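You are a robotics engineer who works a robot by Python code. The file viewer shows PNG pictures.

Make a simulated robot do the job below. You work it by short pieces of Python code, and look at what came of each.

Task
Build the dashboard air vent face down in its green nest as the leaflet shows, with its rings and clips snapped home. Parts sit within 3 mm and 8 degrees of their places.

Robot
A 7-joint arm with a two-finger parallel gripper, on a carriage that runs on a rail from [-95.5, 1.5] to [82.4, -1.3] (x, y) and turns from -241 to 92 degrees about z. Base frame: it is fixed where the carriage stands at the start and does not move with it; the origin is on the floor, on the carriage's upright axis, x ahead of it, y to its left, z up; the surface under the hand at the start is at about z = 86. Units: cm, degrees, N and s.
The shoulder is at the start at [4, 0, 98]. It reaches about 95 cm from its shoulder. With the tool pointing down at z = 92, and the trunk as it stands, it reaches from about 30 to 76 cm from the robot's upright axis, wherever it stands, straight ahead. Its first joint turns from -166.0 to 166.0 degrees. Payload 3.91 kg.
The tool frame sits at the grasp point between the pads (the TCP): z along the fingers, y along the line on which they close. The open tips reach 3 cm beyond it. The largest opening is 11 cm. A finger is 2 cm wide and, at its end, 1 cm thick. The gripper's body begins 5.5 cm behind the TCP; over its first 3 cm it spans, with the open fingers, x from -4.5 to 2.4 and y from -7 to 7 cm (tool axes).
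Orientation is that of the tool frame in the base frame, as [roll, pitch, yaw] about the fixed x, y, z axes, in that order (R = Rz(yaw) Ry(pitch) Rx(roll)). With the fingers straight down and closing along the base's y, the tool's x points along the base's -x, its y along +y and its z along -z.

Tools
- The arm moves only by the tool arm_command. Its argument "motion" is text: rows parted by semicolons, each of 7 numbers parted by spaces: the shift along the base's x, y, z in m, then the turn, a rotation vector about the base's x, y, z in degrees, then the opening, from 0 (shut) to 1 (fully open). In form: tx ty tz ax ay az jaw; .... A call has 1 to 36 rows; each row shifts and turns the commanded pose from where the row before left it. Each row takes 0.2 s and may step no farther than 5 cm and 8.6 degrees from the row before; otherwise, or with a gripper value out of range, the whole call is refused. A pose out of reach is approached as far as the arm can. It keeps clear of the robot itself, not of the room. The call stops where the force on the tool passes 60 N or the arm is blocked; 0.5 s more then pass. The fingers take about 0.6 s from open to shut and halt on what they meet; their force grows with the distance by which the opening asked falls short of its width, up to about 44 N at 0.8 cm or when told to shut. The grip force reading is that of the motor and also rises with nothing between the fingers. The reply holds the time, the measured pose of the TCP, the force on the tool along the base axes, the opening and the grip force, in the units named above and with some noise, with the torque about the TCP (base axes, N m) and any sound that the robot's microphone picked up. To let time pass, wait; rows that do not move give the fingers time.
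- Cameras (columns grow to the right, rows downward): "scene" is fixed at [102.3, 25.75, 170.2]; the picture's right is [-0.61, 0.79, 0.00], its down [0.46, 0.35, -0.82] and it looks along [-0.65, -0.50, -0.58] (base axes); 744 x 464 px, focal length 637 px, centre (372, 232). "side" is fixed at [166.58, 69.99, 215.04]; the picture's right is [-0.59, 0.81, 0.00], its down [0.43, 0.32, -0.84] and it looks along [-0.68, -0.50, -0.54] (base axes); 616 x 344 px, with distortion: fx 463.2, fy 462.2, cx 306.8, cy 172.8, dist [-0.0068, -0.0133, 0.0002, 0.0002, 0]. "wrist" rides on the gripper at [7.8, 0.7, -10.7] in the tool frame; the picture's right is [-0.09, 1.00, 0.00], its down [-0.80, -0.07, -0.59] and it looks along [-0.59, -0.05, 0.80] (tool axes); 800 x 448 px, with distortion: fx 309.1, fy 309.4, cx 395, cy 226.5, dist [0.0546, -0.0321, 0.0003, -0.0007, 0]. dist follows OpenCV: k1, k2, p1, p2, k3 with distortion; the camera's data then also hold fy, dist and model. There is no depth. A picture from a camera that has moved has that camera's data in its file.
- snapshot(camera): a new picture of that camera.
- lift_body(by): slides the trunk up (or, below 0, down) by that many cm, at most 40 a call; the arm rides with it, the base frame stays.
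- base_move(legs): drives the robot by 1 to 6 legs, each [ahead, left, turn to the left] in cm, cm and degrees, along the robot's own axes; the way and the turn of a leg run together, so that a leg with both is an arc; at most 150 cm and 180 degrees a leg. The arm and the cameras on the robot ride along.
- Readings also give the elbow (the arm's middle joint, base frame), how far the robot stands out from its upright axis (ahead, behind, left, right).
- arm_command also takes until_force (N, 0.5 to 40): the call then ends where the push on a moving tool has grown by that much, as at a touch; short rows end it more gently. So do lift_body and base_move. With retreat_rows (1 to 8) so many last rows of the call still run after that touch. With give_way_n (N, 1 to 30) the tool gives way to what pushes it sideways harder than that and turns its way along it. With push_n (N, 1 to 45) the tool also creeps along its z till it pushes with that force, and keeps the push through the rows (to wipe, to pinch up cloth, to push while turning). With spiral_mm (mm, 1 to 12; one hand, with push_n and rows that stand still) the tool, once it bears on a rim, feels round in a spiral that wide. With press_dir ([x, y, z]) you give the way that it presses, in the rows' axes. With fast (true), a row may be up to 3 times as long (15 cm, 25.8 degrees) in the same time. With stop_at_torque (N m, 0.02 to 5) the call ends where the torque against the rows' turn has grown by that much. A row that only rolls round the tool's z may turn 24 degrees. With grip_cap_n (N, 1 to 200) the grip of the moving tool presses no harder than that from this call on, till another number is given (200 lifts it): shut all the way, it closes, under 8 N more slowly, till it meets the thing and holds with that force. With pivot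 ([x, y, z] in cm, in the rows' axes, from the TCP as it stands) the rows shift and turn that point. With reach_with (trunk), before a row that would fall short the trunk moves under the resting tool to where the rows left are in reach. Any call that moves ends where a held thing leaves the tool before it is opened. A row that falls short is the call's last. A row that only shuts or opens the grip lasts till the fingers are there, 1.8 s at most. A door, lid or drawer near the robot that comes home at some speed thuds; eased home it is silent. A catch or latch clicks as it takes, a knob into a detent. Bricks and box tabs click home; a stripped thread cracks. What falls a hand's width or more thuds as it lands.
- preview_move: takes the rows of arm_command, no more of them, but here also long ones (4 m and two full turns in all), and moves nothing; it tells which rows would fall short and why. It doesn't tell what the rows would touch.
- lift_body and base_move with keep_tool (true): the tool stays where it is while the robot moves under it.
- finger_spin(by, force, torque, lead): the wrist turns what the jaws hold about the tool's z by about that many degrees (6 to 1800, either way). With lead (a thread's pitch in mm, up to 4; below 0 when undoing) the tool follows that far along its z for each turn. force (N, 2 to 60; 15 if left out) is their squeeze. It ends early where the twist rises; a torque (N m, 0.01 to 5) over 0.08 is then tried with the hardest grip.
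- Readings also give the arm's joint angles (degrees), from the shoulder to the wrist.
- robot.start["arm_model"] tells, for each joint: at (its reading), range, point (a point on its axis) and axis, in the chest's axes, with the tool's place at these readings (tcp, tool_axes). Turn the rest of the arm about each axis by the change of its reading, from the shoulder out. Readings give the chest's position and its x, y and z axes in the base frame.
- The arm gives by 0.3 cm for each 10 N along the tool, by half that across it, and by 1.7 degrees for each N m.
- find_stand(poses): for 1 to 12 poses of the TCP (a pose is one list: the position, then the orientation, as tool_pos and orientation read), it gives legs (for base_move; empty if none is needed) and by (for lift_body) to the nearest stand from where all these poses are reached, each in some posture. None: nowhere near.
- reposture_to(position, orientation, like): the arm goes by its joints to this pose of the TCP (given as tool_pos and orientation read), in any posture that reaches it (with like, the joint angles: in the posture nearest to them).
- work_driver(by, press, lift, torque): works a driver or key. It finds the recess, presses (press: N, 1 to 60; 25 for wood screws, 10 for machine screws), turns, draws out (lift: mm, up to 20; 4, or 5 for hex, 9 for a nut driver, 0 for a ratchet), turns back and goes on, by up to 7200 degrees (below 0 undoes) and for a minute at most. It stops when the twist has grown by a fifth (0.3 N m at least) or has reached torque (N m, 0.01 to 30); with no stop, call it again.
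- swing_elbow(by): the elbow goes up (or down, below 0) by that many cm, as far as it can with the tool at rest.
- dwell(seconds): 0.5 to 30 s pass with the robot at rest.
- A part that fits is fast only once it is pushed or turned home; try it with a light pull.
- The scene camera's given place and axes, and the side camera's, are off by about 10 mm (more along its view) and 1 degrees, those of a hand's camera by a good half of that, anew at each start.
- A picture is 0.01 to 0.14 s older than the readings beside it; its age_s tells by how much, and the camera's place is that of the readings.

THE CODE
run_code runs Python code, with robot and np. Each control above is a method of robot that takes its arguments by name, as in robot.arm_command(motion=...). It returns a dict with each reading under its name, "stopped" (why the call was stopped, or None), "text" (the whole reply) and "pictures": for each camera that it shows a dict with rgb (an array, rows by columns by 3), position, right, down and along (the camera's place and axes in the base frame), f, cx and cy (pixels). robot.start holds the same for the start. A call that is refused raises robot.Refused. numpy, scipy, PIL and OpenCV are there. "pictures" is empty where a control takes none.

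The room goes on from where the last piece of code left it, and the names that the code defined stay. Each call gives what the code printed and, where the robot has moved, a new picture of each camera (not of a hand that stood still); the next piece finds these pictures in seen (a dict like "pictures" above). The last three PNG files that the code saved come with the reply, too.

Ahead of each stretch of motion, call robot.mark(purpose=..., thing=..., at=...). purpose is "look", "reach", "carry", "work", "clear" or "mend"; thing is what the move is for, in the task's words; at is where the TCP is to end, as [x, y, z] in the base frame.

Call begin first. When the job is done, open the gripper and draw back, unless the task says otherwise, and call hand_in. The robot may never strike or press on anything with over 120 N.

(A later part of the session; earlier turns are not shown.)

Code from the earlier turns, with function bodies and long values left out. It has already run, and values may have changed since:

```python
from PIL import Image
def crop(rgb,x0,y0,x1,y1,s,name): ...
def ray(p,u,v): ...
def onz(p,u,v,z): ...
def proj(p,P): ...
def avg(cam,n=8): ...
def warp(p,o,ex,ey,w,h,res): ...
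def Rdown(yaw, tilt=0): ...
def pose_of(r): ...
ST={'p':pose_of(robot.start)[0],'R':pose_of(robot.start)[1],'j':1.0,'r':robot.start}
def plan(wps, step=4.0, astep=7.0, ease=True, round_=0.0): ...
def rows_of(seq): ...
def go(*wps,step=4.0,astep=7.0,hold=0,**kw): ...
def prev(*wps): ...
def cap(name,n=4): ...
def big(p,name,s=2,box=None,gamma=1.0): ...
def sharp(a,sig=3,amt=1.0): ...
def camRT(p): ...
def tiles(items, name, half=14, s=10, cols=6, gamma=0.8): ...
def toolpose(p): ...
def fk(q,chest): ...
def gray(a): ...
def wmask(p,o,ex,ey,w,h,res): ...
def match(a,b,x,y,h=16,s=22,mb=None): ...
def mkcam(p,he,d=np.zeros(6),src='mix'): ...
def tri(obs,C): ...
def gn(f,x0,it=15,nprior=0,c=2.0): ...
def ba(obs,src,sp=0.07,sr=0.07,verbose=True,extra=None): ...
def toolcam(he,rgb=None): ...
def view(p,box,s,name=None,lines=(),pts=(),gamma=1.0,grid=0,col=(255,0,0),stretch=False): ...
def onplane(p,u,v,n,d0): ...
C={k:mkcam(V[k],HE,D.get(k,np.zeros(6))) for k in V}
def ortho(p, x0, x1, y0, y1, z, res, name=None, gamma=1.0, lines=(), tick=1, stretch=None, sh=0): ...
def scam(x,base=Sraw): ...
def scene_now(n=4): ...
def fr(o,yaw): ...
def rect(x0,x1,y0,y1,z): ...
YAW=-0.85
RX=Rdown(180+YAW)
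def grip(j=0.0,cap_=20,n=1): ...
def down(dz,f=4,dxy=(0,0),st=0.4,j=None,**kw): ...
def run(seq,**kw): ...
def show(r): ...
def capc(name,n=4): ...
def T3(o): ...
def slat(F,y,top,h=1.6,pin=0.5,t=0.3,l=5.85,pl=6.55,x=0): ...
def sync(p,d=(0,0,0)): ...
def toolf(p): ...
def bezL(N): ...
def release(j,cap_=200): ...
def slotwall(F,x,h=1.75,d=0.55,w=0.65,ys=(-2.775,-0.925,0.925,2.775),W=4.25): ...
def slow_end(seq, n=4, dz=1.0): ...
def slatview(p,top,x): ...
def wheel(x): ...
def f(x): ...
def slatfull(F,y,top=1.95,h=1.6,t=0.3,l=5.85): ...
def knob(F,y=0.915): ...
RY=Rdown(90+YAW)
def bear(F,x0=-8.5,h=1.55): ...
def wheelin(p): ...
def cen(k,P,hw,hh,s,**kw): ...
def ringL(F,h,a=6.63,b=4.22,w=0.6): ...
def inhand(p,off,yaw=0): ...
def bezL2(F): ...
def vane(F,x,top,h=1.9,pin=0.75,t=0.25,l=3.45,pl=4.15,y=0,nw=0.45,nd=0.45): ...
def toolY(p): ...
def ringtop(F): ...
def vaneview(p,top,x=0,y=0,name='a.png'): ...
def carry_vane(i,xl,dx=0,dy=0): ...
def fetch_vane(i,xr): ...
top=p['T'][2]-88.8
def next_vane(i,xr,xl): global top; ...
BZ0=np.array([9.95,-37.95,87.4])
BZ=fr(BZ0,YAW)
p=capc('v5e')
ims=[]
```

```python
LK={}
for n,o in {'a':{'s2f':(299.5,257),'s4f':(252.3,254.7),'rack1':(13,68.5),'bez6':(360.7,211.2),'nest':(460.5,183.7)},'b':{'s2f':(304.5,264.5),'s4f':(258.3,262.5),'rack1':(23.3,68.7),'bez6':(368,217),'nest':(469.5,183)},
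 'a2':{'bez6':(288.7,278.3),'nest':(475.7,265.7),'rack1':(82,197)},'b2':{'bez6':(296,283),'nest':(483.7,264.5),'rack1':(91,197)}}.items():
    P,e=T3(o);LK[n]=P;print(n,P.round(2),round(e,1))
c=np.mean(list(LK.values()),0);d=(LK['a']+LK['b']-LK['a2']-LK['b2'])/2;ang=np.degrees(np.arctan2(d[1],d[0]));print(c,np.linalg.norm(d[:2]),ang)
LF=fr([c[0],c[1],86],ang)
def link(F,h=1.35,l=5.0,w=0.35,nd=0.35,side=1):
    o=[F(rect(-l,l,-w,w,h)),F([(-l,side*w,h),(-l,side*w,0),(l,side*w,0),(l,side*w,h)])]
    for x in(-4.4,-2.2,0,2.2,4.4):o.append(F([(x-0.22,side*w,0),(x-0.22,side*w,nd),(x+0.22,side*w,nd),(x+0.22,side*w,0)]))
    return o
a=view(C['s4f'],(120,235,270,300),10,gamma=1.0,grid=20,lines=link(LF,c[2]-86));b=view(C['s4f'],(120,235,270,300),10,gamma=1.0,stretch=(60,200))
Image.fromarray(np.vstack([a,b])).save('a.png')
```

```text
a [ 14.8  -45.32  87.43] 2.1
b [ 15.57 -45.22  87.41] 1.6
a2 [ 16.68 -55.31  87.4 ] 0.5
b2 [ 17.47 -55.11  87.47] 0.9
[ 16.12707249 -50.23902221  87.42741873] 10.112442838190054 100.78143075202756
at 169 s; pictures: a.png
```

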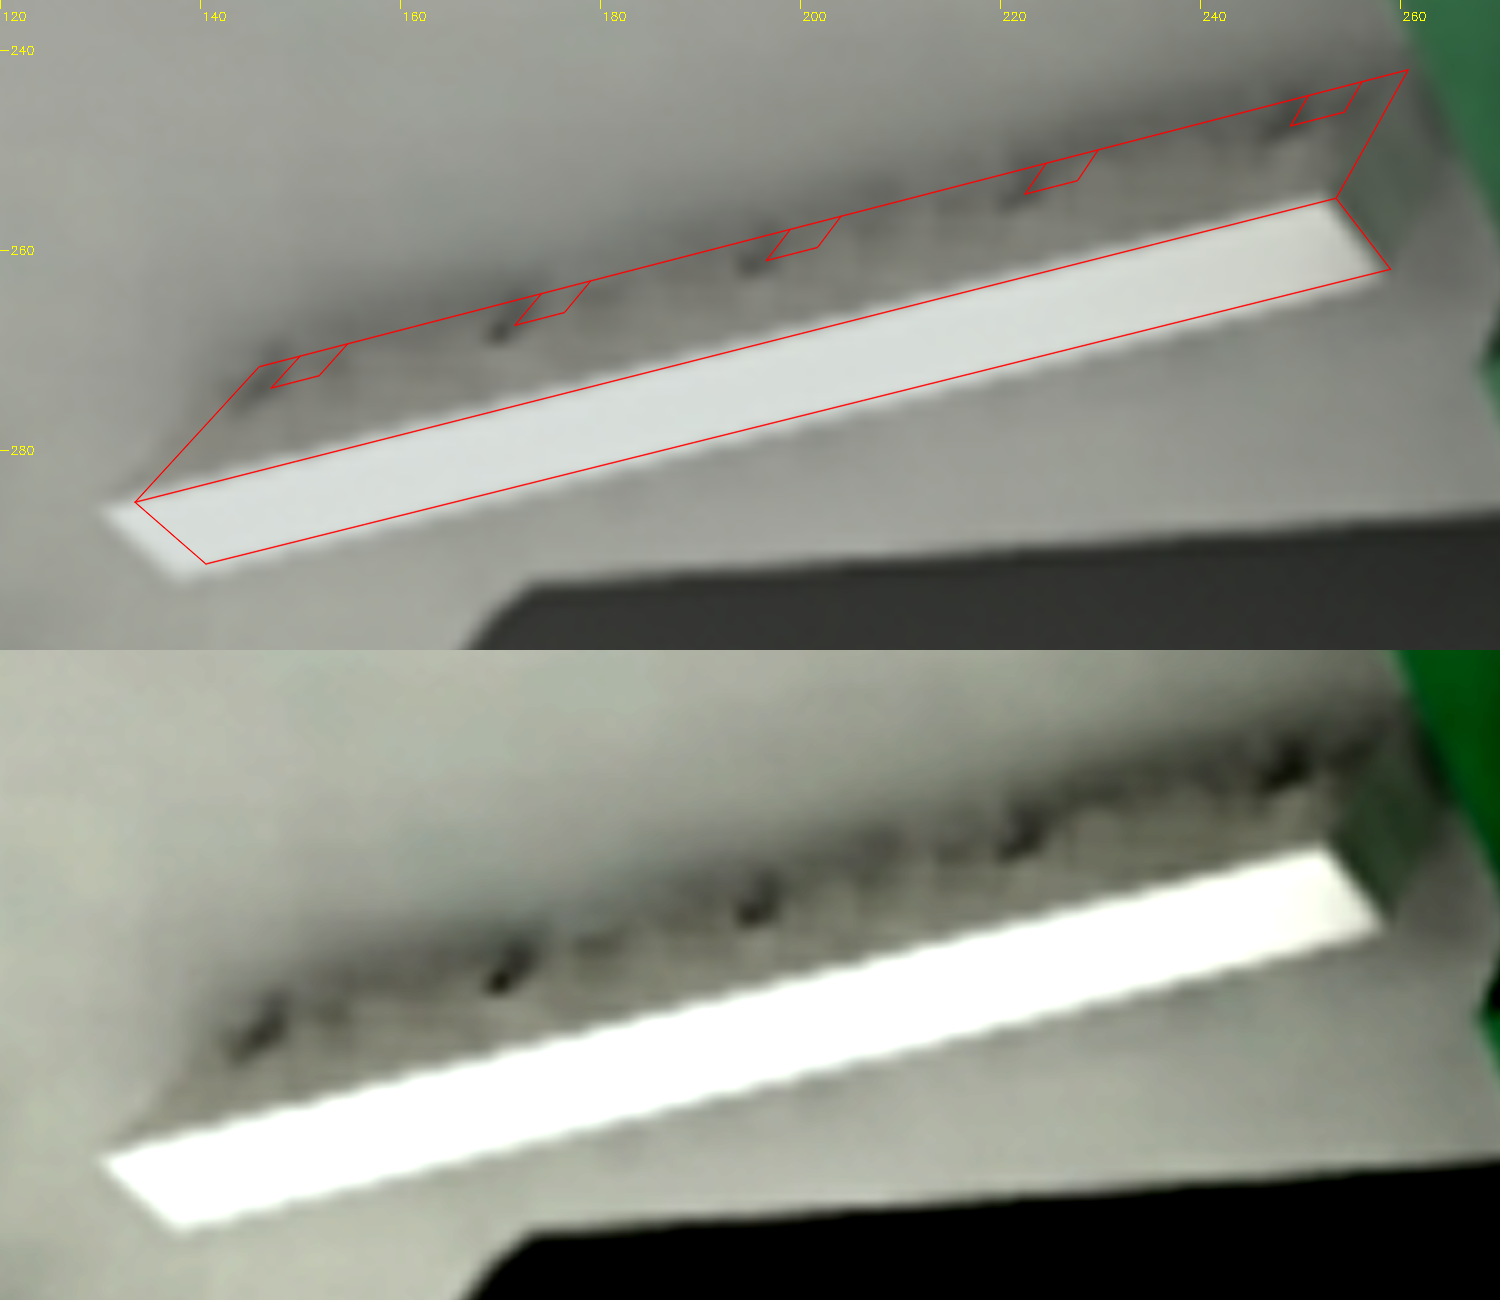

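```python
robot.mark(purpose='clear',thing='vane 5',at=list(ST['p']+[0,0,3]))
r=release(0.11)
p0=ST['p'].copy()
robot.mark(purpose='reach',thing='link bar',at=[16.13,-50.27,89.92])
r=go((p0+[0,0,2.2],RY,0.11),([9.3,-41.3,98],Rdown(93),0.75),step=2.5,hold=1)
p=capc('v6',8);print(p['T'])
L=ringtop(BZ)+sum([vane(BZ,x,4.68) for x in(-4.4,-2.2,0,2.2,4.4)],[])
view(p,(245,15,555,200),5,'a.png',gamma=0.7,grid=20,lines=L)
ortho(p,3,17,-42.8,-33.2,92.08,100,'b.png',gamma=0.7,sh=0.5)
```

```text
169.1 pos [5.63, -37.7, 94.11] ori [179.8, -0.1, 89.1] F [-0.8, -0.7, -1.1] T [0.0, 0.03, -0.03] open 1.23 grip 0.1 
   mean force: [0.44, 0.04, 0.31] | joint angles: [55.5, 7.9, -34.3, 124.2, 6.1, 49.4, -2.6]
170.6 pos [9.38, -41.25, 97.97] ori [180.0, 0.0, 93.0] F [0.4, 0.6, 0.8] T [0.01, -0.02, 0.01] open 8.24 grip 0.0 
   joint angles: [53.3, 10.2, -32.3, 114.5, 6.5, 57.1, -1.6]
[  9.31598836 -41.34062652  97.92625924]
at 171 s; pictures: scene, wrist, side, a.png, b.png
```

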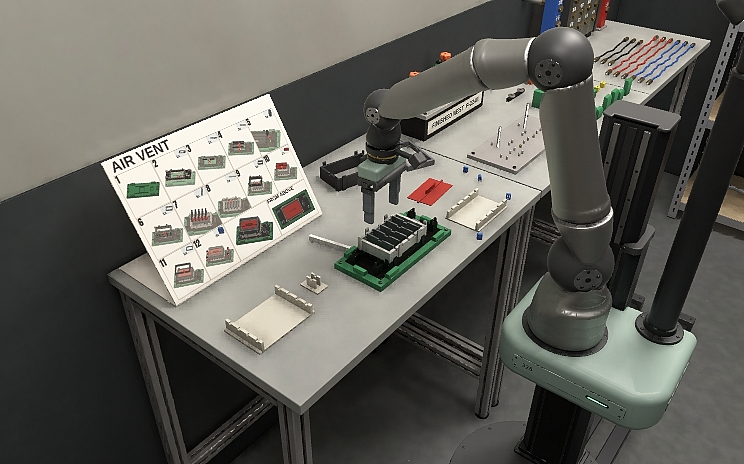

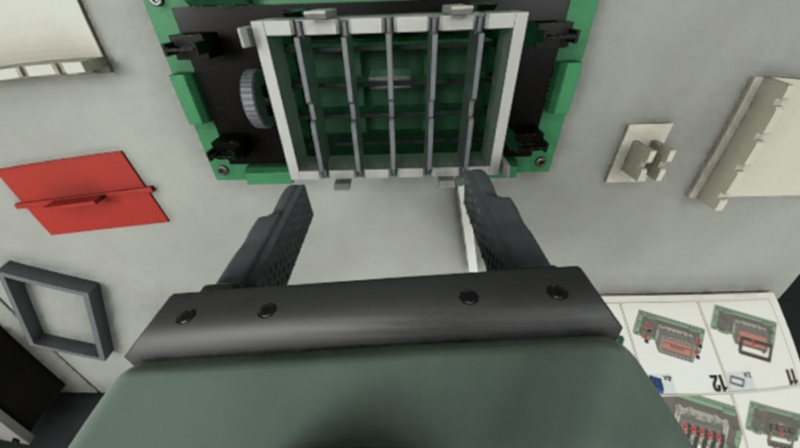

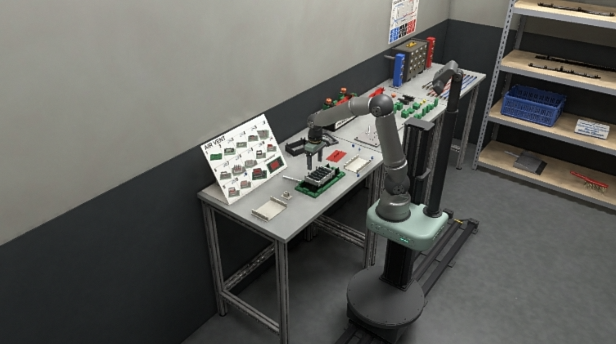

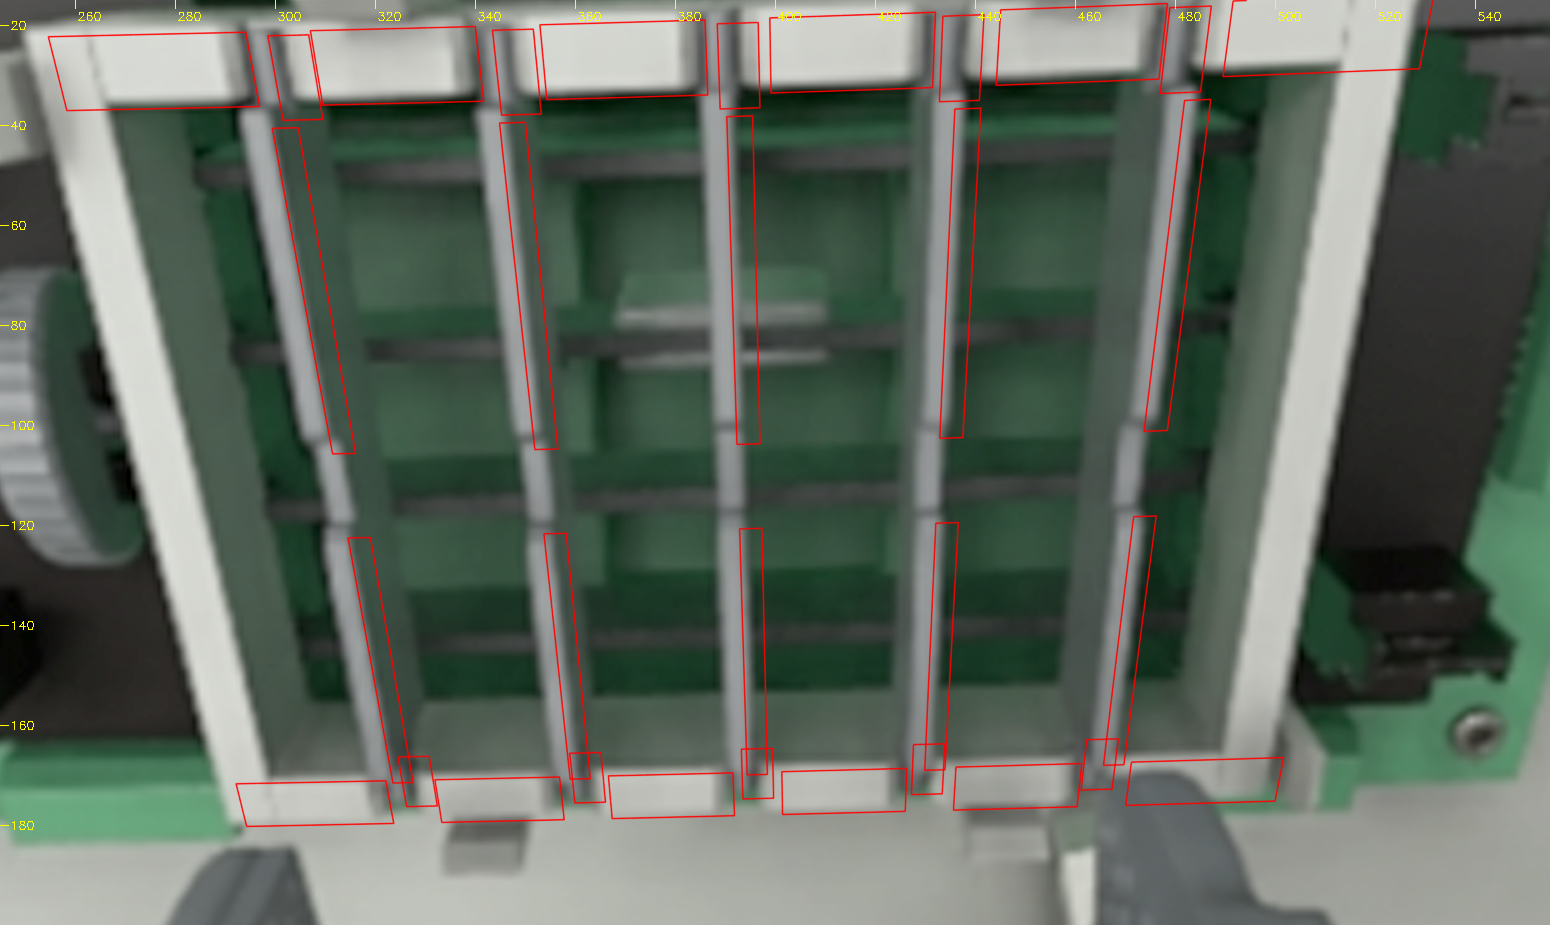

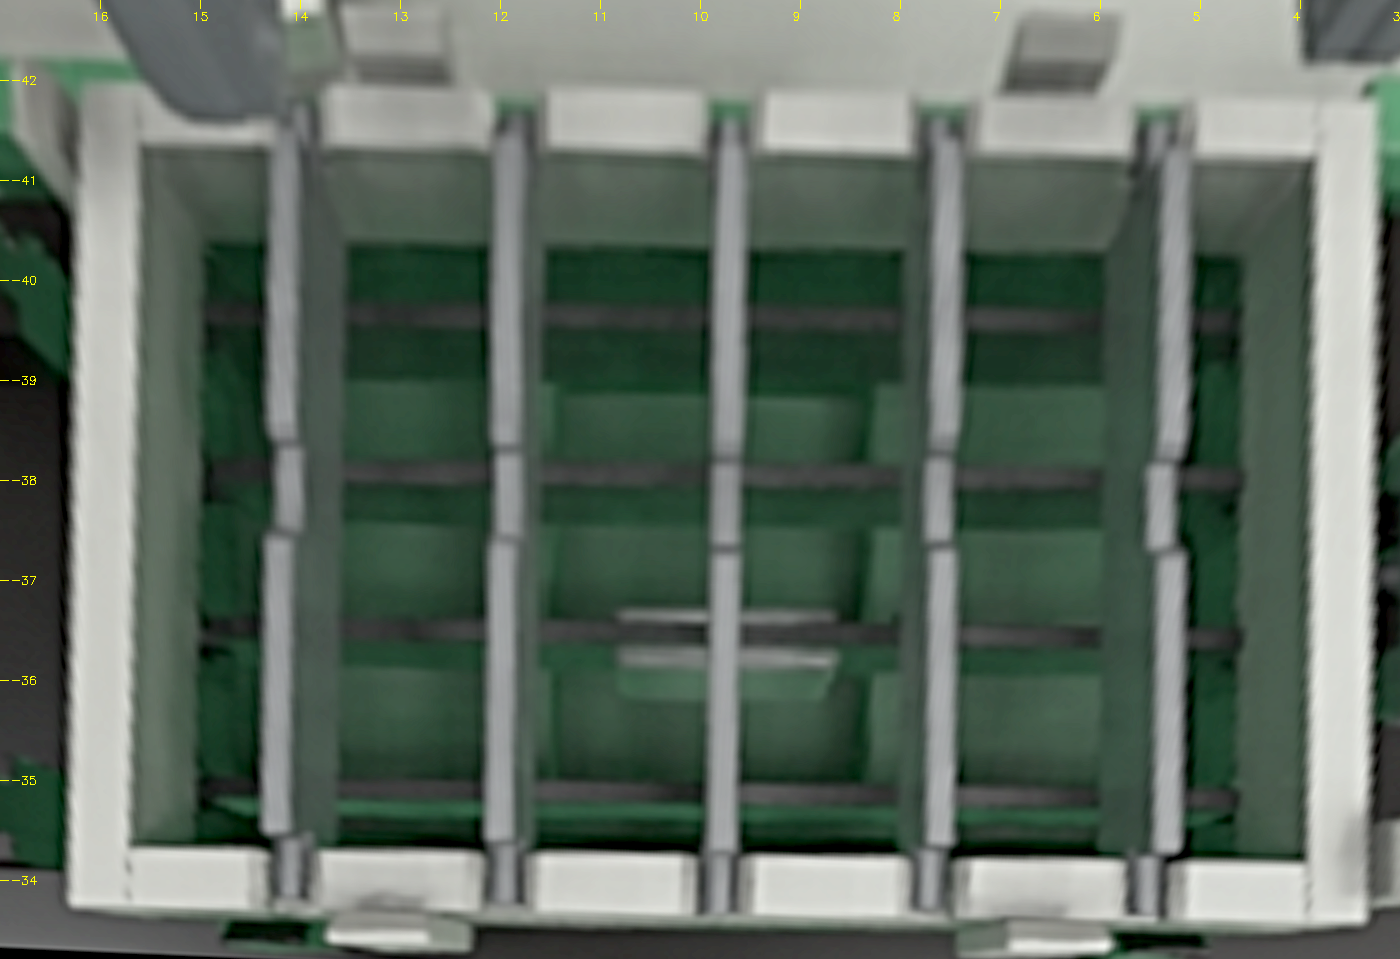

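```python
print(onz(p,540.5,161.5,87.65).round(2),onz(p,223,170.5,87.65).round(2))
RK=Rdown(100.8)
seq=plan([([14,-47.5,96.5],RK,0.3),([16.13,-50.27,93.5],RK,0.22)],step=3)
r=run(slow_end(seq,4,1.9))
p=capc('k1');print(p['T'])
LF=fr([16.13,-50.27,86],100.8)
view(p,(330,70,440,270),4.5,'a.png',gamma=1.0,grid=20,lines=link(LF,1.42,5.1,0.39)[:1])
```

```text
[ 20.78 -43.34  87.65] [ -3.47 -43.08  87.65]
173.0 pos [16.12, -50.32, 91.87] ori [179.9, -0.1, 101.0] F [-0.7, -0.7, -0.2] T [-0.01, -0.03, -0.06] open 2.45 grip 0.0 
   joint angles: [56.4, 28.7, -26.5, 99.4, 15.4, 55.5, -9.8]
[ 15.99901291 -50.33127323  91.82935741]
at 173 s; pictures: scene, wrist, side, a.png
```

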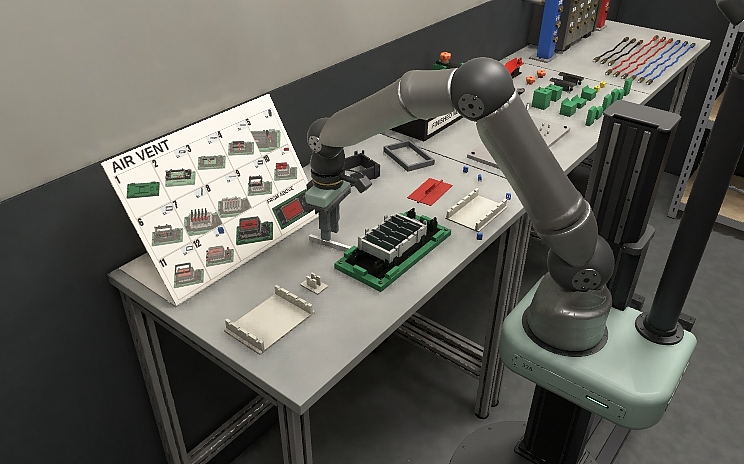

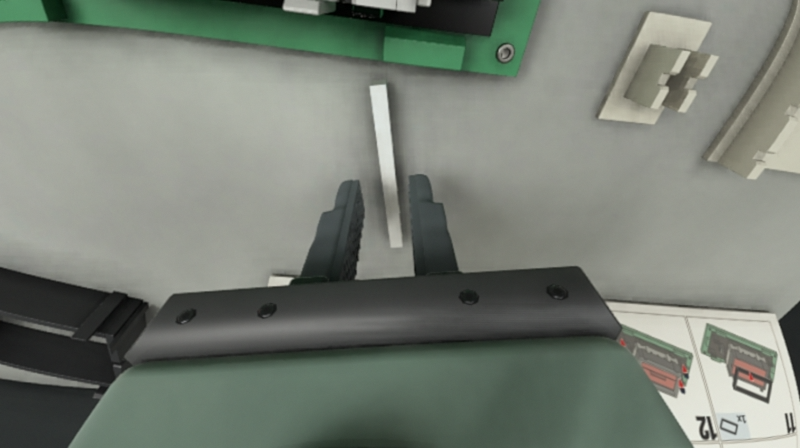

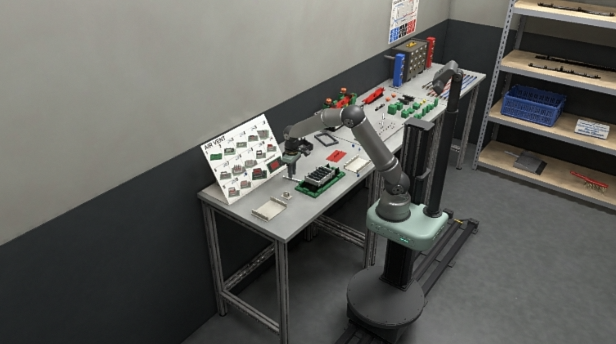

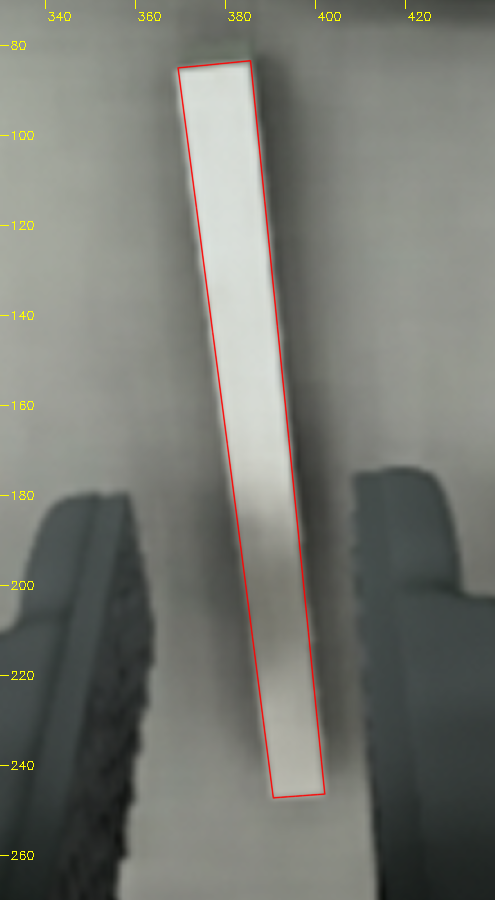

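```python
BZ0=np.array([9.75,-37.84,87.4]);BZ=fr(BZ0,YAW)
ST['p']=ST['p']+[-0.06,-0.04,0.17]
r=run([(np.array([16.13,-50.27,z]),RK,j) for z,j in((91.0,0.2),(90.4,0.17),(90.05,0.16),(89.9,0.15))])
p=capc('k2');print(p['T'])
```

```text
174.4 pos [16.22, -50.23, 89.82] ori [179.9, -0.2, 101.0] F [-0.2, 0.6, 0.3] T [-0.02, 0.0, 0.02] open 1.65 grip 0.0 
   joint angles: [56.7, 30.3, -25.9, 100.3, 16.3, 53.1, -10.3]
[ 16.13404671 -50.23755258  89.86626475]
at 174 s; pictures: scene, wrist, side
```

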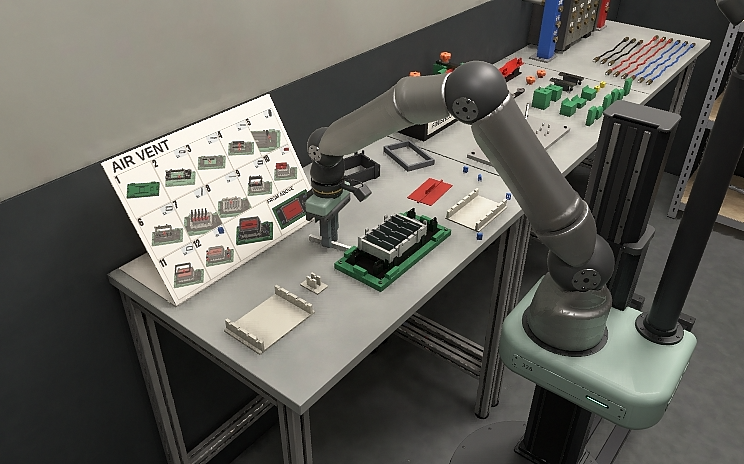

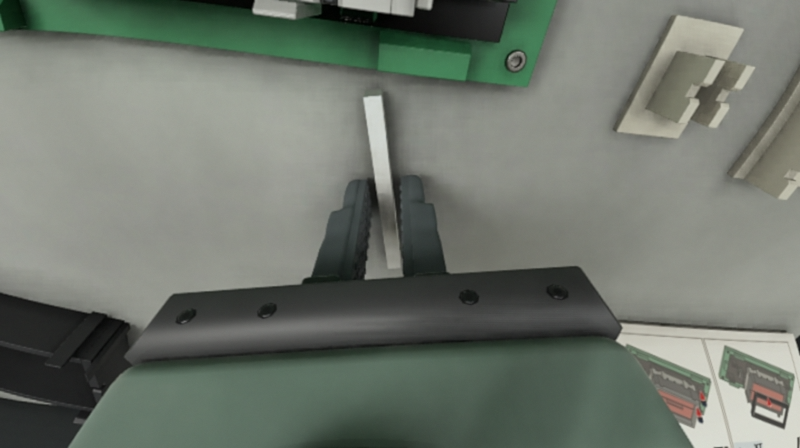

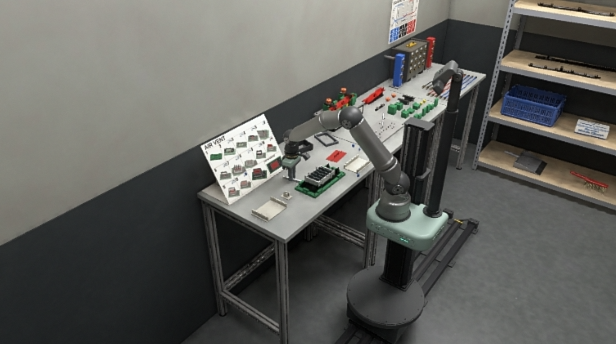

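```python
r=grip(0.0,15)
p=capc('k3');ktop=p['T'][2]-87.42;g0=ST['p'].copy()
t=BZ([0,0,0]);robot.mark(purpose='carry',thing='link bar onto the vanes',at=[t[0],t[1],95.0])
seq=plan([(g0+[0,-0.2,3.5],RK,0),(g0+[-0.5,0.8,7.6],Rdown(115),0),([t[0]+0.3,t[1]-0.6,97.9],RX,0),([t[0],t[1],97.5],RX,0)],step=3)
r=run(slow_end(seq,6,1.25))
p=capc('k4');print(p['T'],ktop)
def linkview(p,x=0,name='a.png'):
    L=ringtop(BZ)+sum([vane(BZ,a,4.68,nw=0.48)[:2] for a in(-4.44,-2.22,0,2.22,4.44)],[])+[toolf(p)(rect(x-5.1,x+5.1,-0.39,0.39,-ktop))]
    Image.fromarray(np.hstack([view(p,(320,55,435,185),6,gamma=0.7,grid=20),view(p,(320,55,435,185),6,gamma=0.7,grid=20,lines=L)])).save(name)
linkview(p)
```

```text
175.5 pos [16.21, -50.24, 89.83] ori [179.9, -0.2, 101.0] F [-0.3, 0.2, 1.0] T [0.0, 0.0, 0.03] open 0.69 grip 36.4 
   mean force: [0.22, -0.11, 0.0] | joint angles: [56.7, 30.3, -25.9, 100.3, 16.2, 53.1, -10.3]
180.2 pos [9.67, -37.99, 96.28] ori [-180.0, 0.1, 179.2] F [0.3, -0.3, 0.1] T [0.03, 0.01, 0.01] open 0.68 grip 36.7 
   joint angles: [63.4, 5.7, -19.0, 121.8, 2.4, 52.7, -82.9]
[  9.74238297 -37.91586052  96.23946288] 2.4513681155971483
at 180 s; pictures: scene, wrist, side, a.png
```

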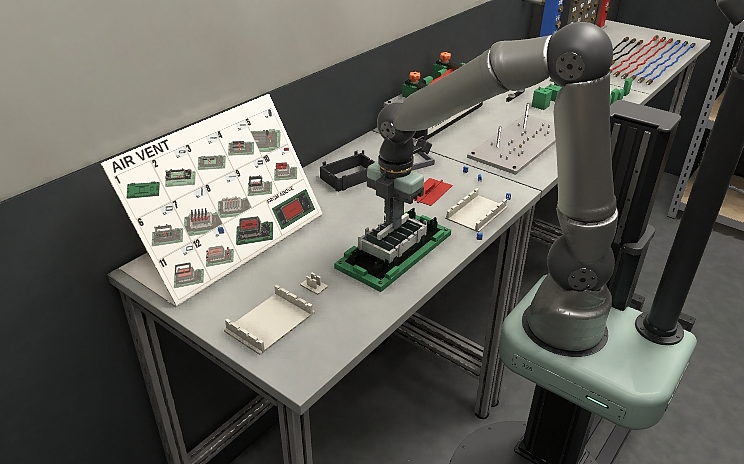

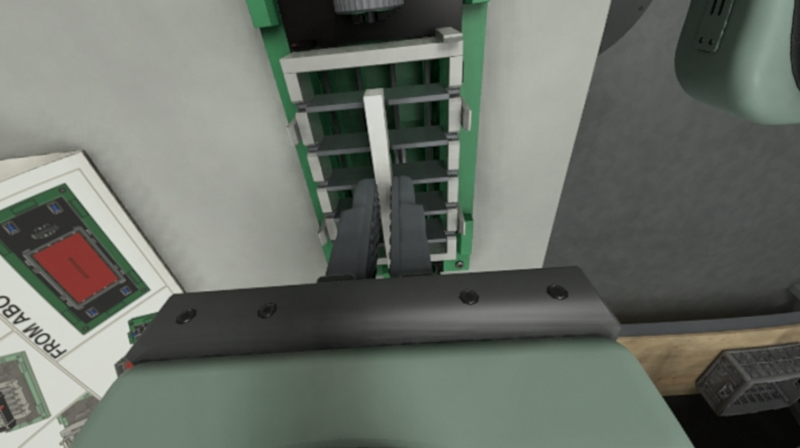

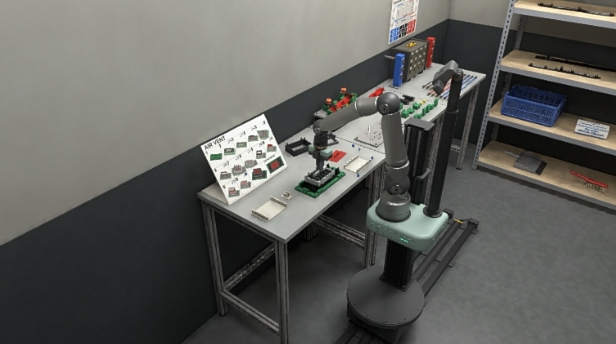

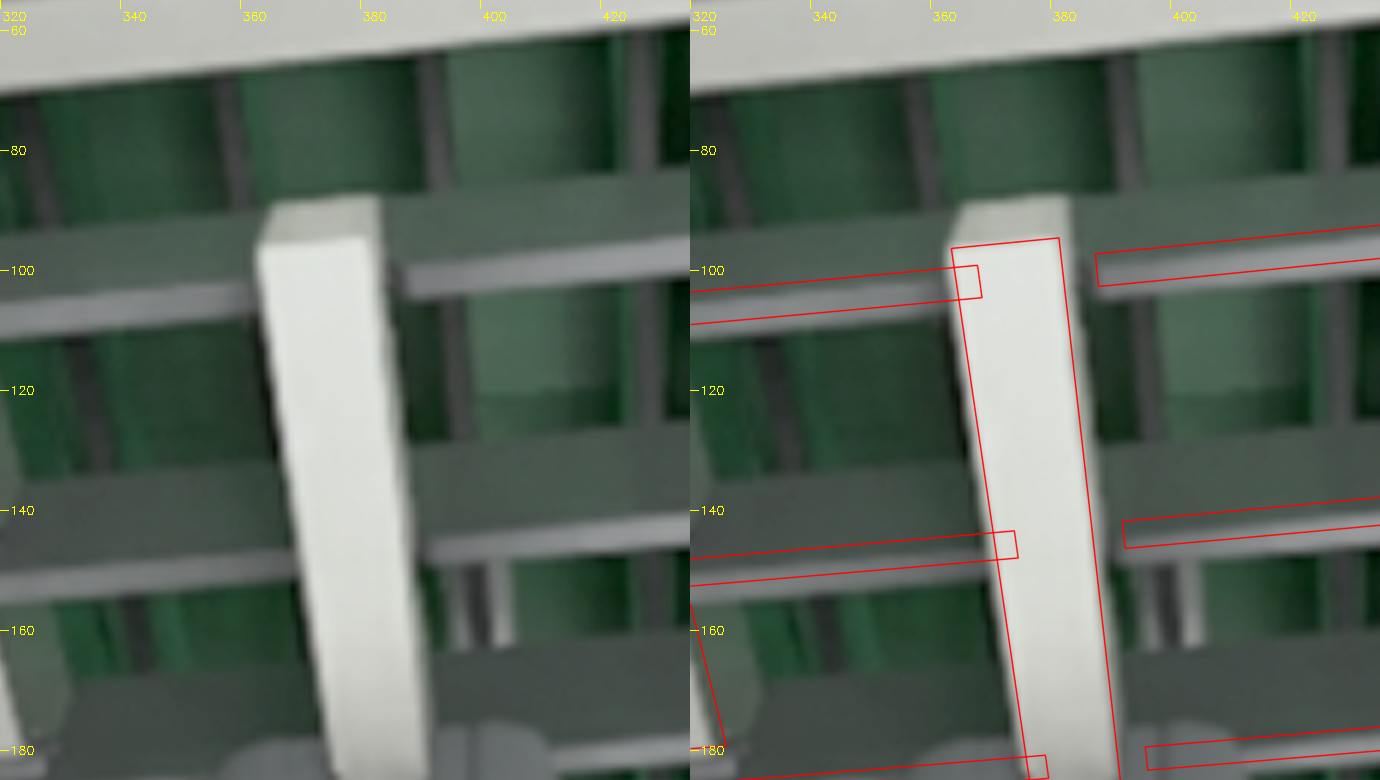

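```python
r=down(0.55,2.5,(0.14,0.03),st=0.14)
p=capc('k5');print(p['T'],ST['p']);linkview(p,-0.03)
```

```text
181.5 pos [9.96, -37.98, 95.64] ori [-180.0, 0.1, 179.2] F [0.3, -0.5, -0.3] T [-0.02, 0.01, 0.02] open 0.68 grip 35.7 
   joint angles: [63.3, 6.3, -18.9, 122.3, 2.7, 51.6, -82.9]
[ 10.00833465 -37.85627654  95.59490015] [  9.89 -37.81  95.7 ]
at 182 s; pictures: scene, wrist, side, a.png
```

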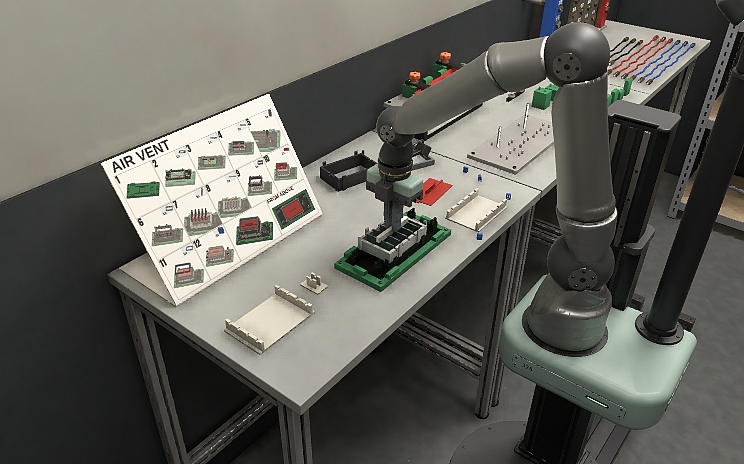

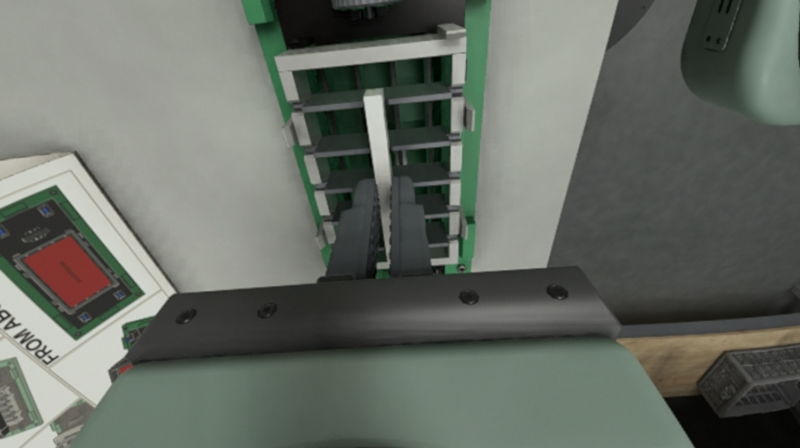

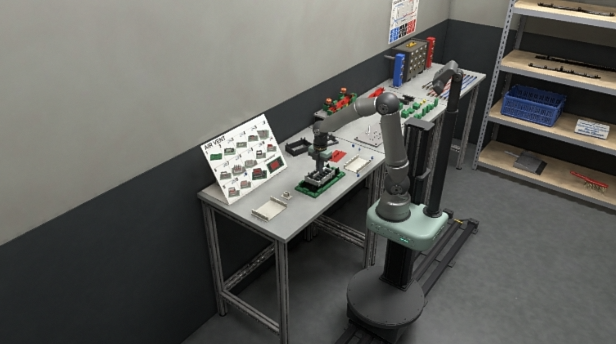

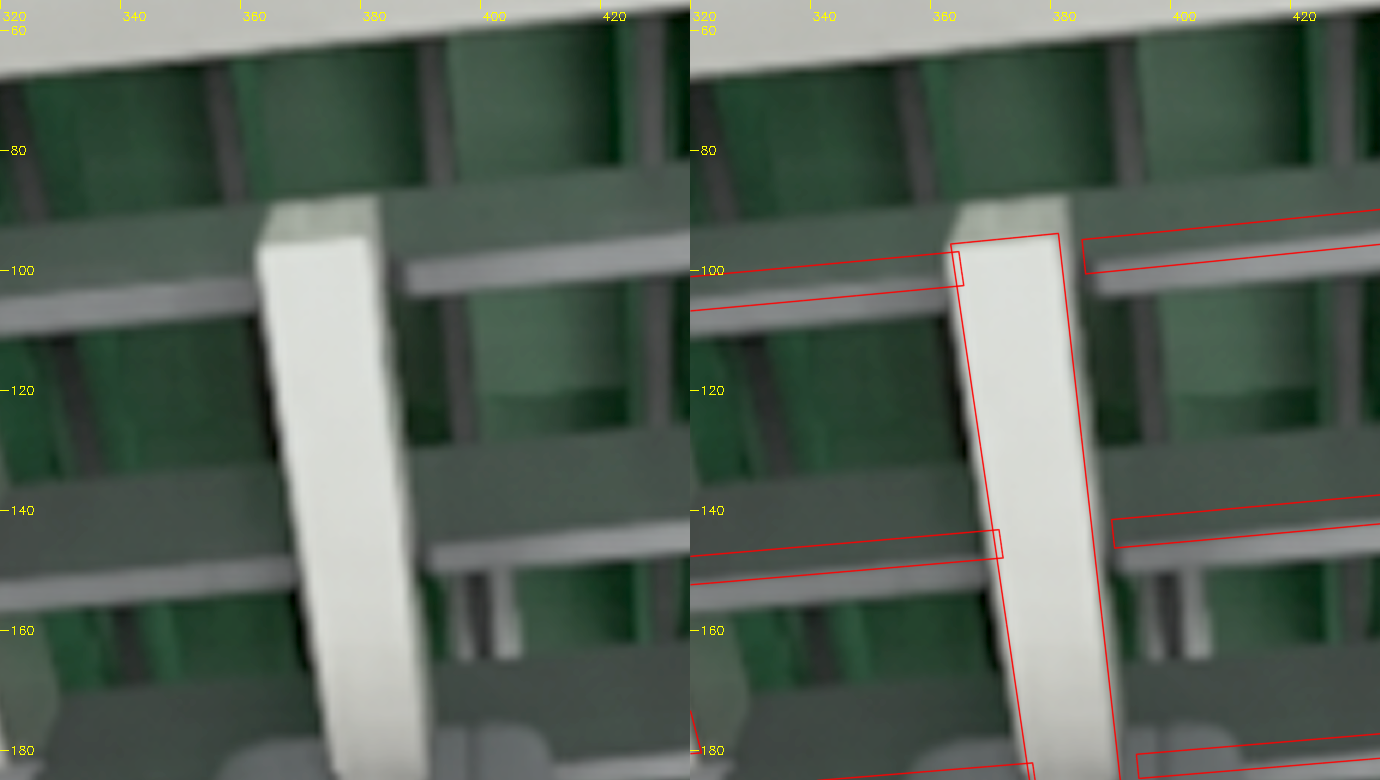

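```python
r=down(1.1,2.5,(-0.02,0.05),st=0.14)
p=capc('k6');print(p['T'],ST['p'],p['T'][2]-ktop);linkview(p,-0.02)
```

```text
183.4 pos [9.9, -37.91, 95.23] ori [-180.0, 0.0, 179.2] F [0.5, 0.0, 0.0] T [0.02, 0.01, 0.04] open 0.68 grip 36.1 STOP
   joint angles: [63.3, 6.6, -18.9, 122.8, 2.8, 50.9, -83.0] | stopped in row 6: the force on the tool changed by as much as was asked; the commanded pose now lies on the ro
[  9.83631315 -37.86094074  95.13286725] [  9.87 -37.76  95.23] 92.68149913837573
at 183 s; pictures: scene, wrist, side, a.png
```

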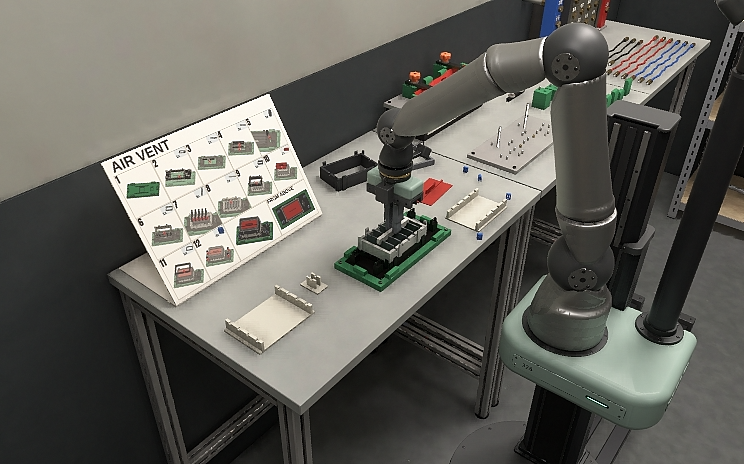

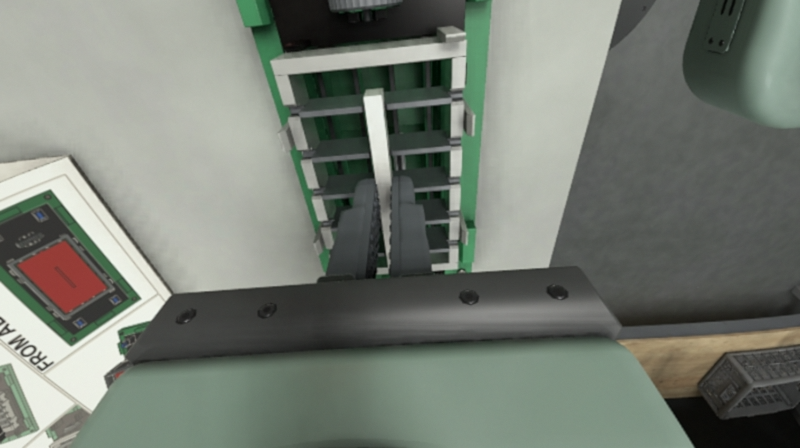

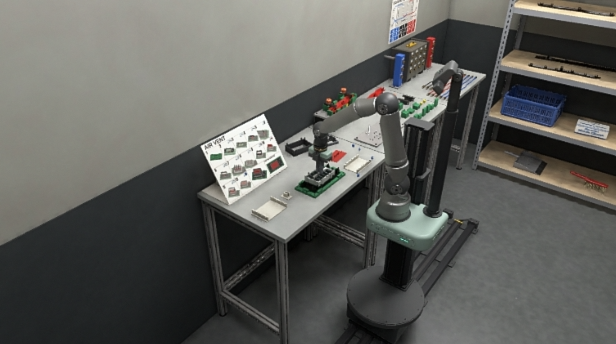

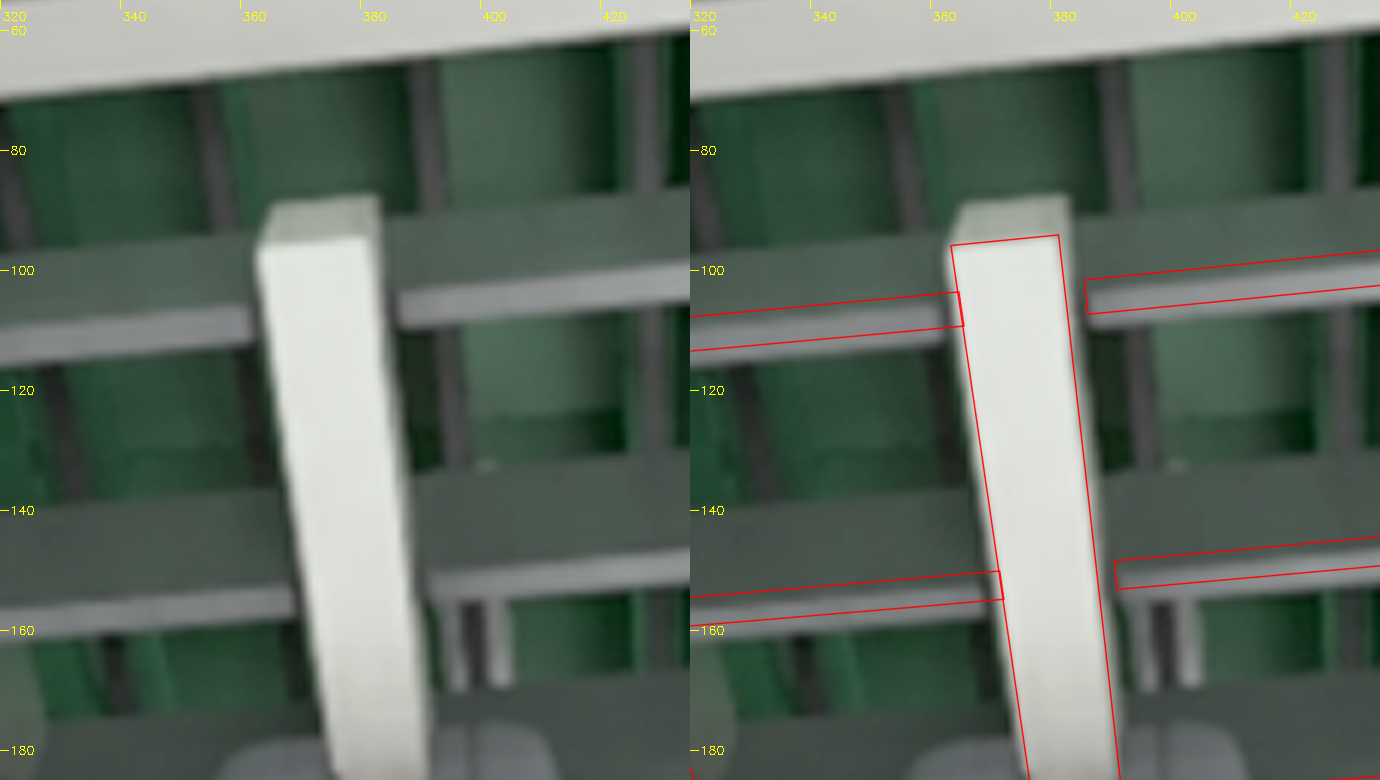

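```python
robot.mark(purpose='clear',thing='link bar',at=list(ST['p']+[0,0,3]))
r=release(0.14)
p0=ST['p'].copy()
robot.mark(purpose='reach',thing='black housing',at=[-9,-66,92])
r=go((p0+[0,0,1.8],RX,0.14),([7.5,-43.5,99],Rdown(160),0.9),step=2.5,hold=1)
p=capc('k7',8);print(p['T'])
BZ0=np.array([9.84,-37.84,87.4]);BZ=fr(BZ0,YAW)
L=[BZ(rect(-5.1,5.1,-0.39,0.39,5.25)),BZ(rect(-6.6,6.6,-4.2,4.2,4.3))]+sum([vane(BZ,a,4.7,nw=0.48)[:2] for a in(-4.44,-2.22,0,2.22,4.44)],[])
u,v=proj(p,BZ([0,0,4.5]))[0];view(p,(int(u)-140,max(0,int(v)-120),int(u)+140,int(v)+100),5,'a.png',gamma=0.7,grid=20,lines=L)
view(scene_now(),(345,205,440,275),12,'b.png',gamma=0.7,lines=L[:2])
```

```text
184.2 pos [9.9, -37.91, 95.23] ori [-180.0, 0.0, 179.2] F [0.4, -0.1, -0.3] T [-0.02, -0.03, 0.03] open 1.55 grip 0.0 
   mean force: [-0.33, 0.09, 0.26] | joint angles: [63.3, 6.6, -18.9, 122.8, 2.8, 50.9, -83.0]
185.8 pos [7.31, -43.71, 98.81] ori [180.0, 0.0, 160.0] F [1.0, -0.3, 0.1] T [0.05, -0.02, -0.03] open 9.9 grip 0.1 
   joint angles: [65.5, 11.8, -22.8, 110.1, 5.3, 59.1, -70.6]
[  7.26718819 -43.57876313  98.76004479]
at 186 s; pictures: scene, wrist, side, a.png, b.png
```

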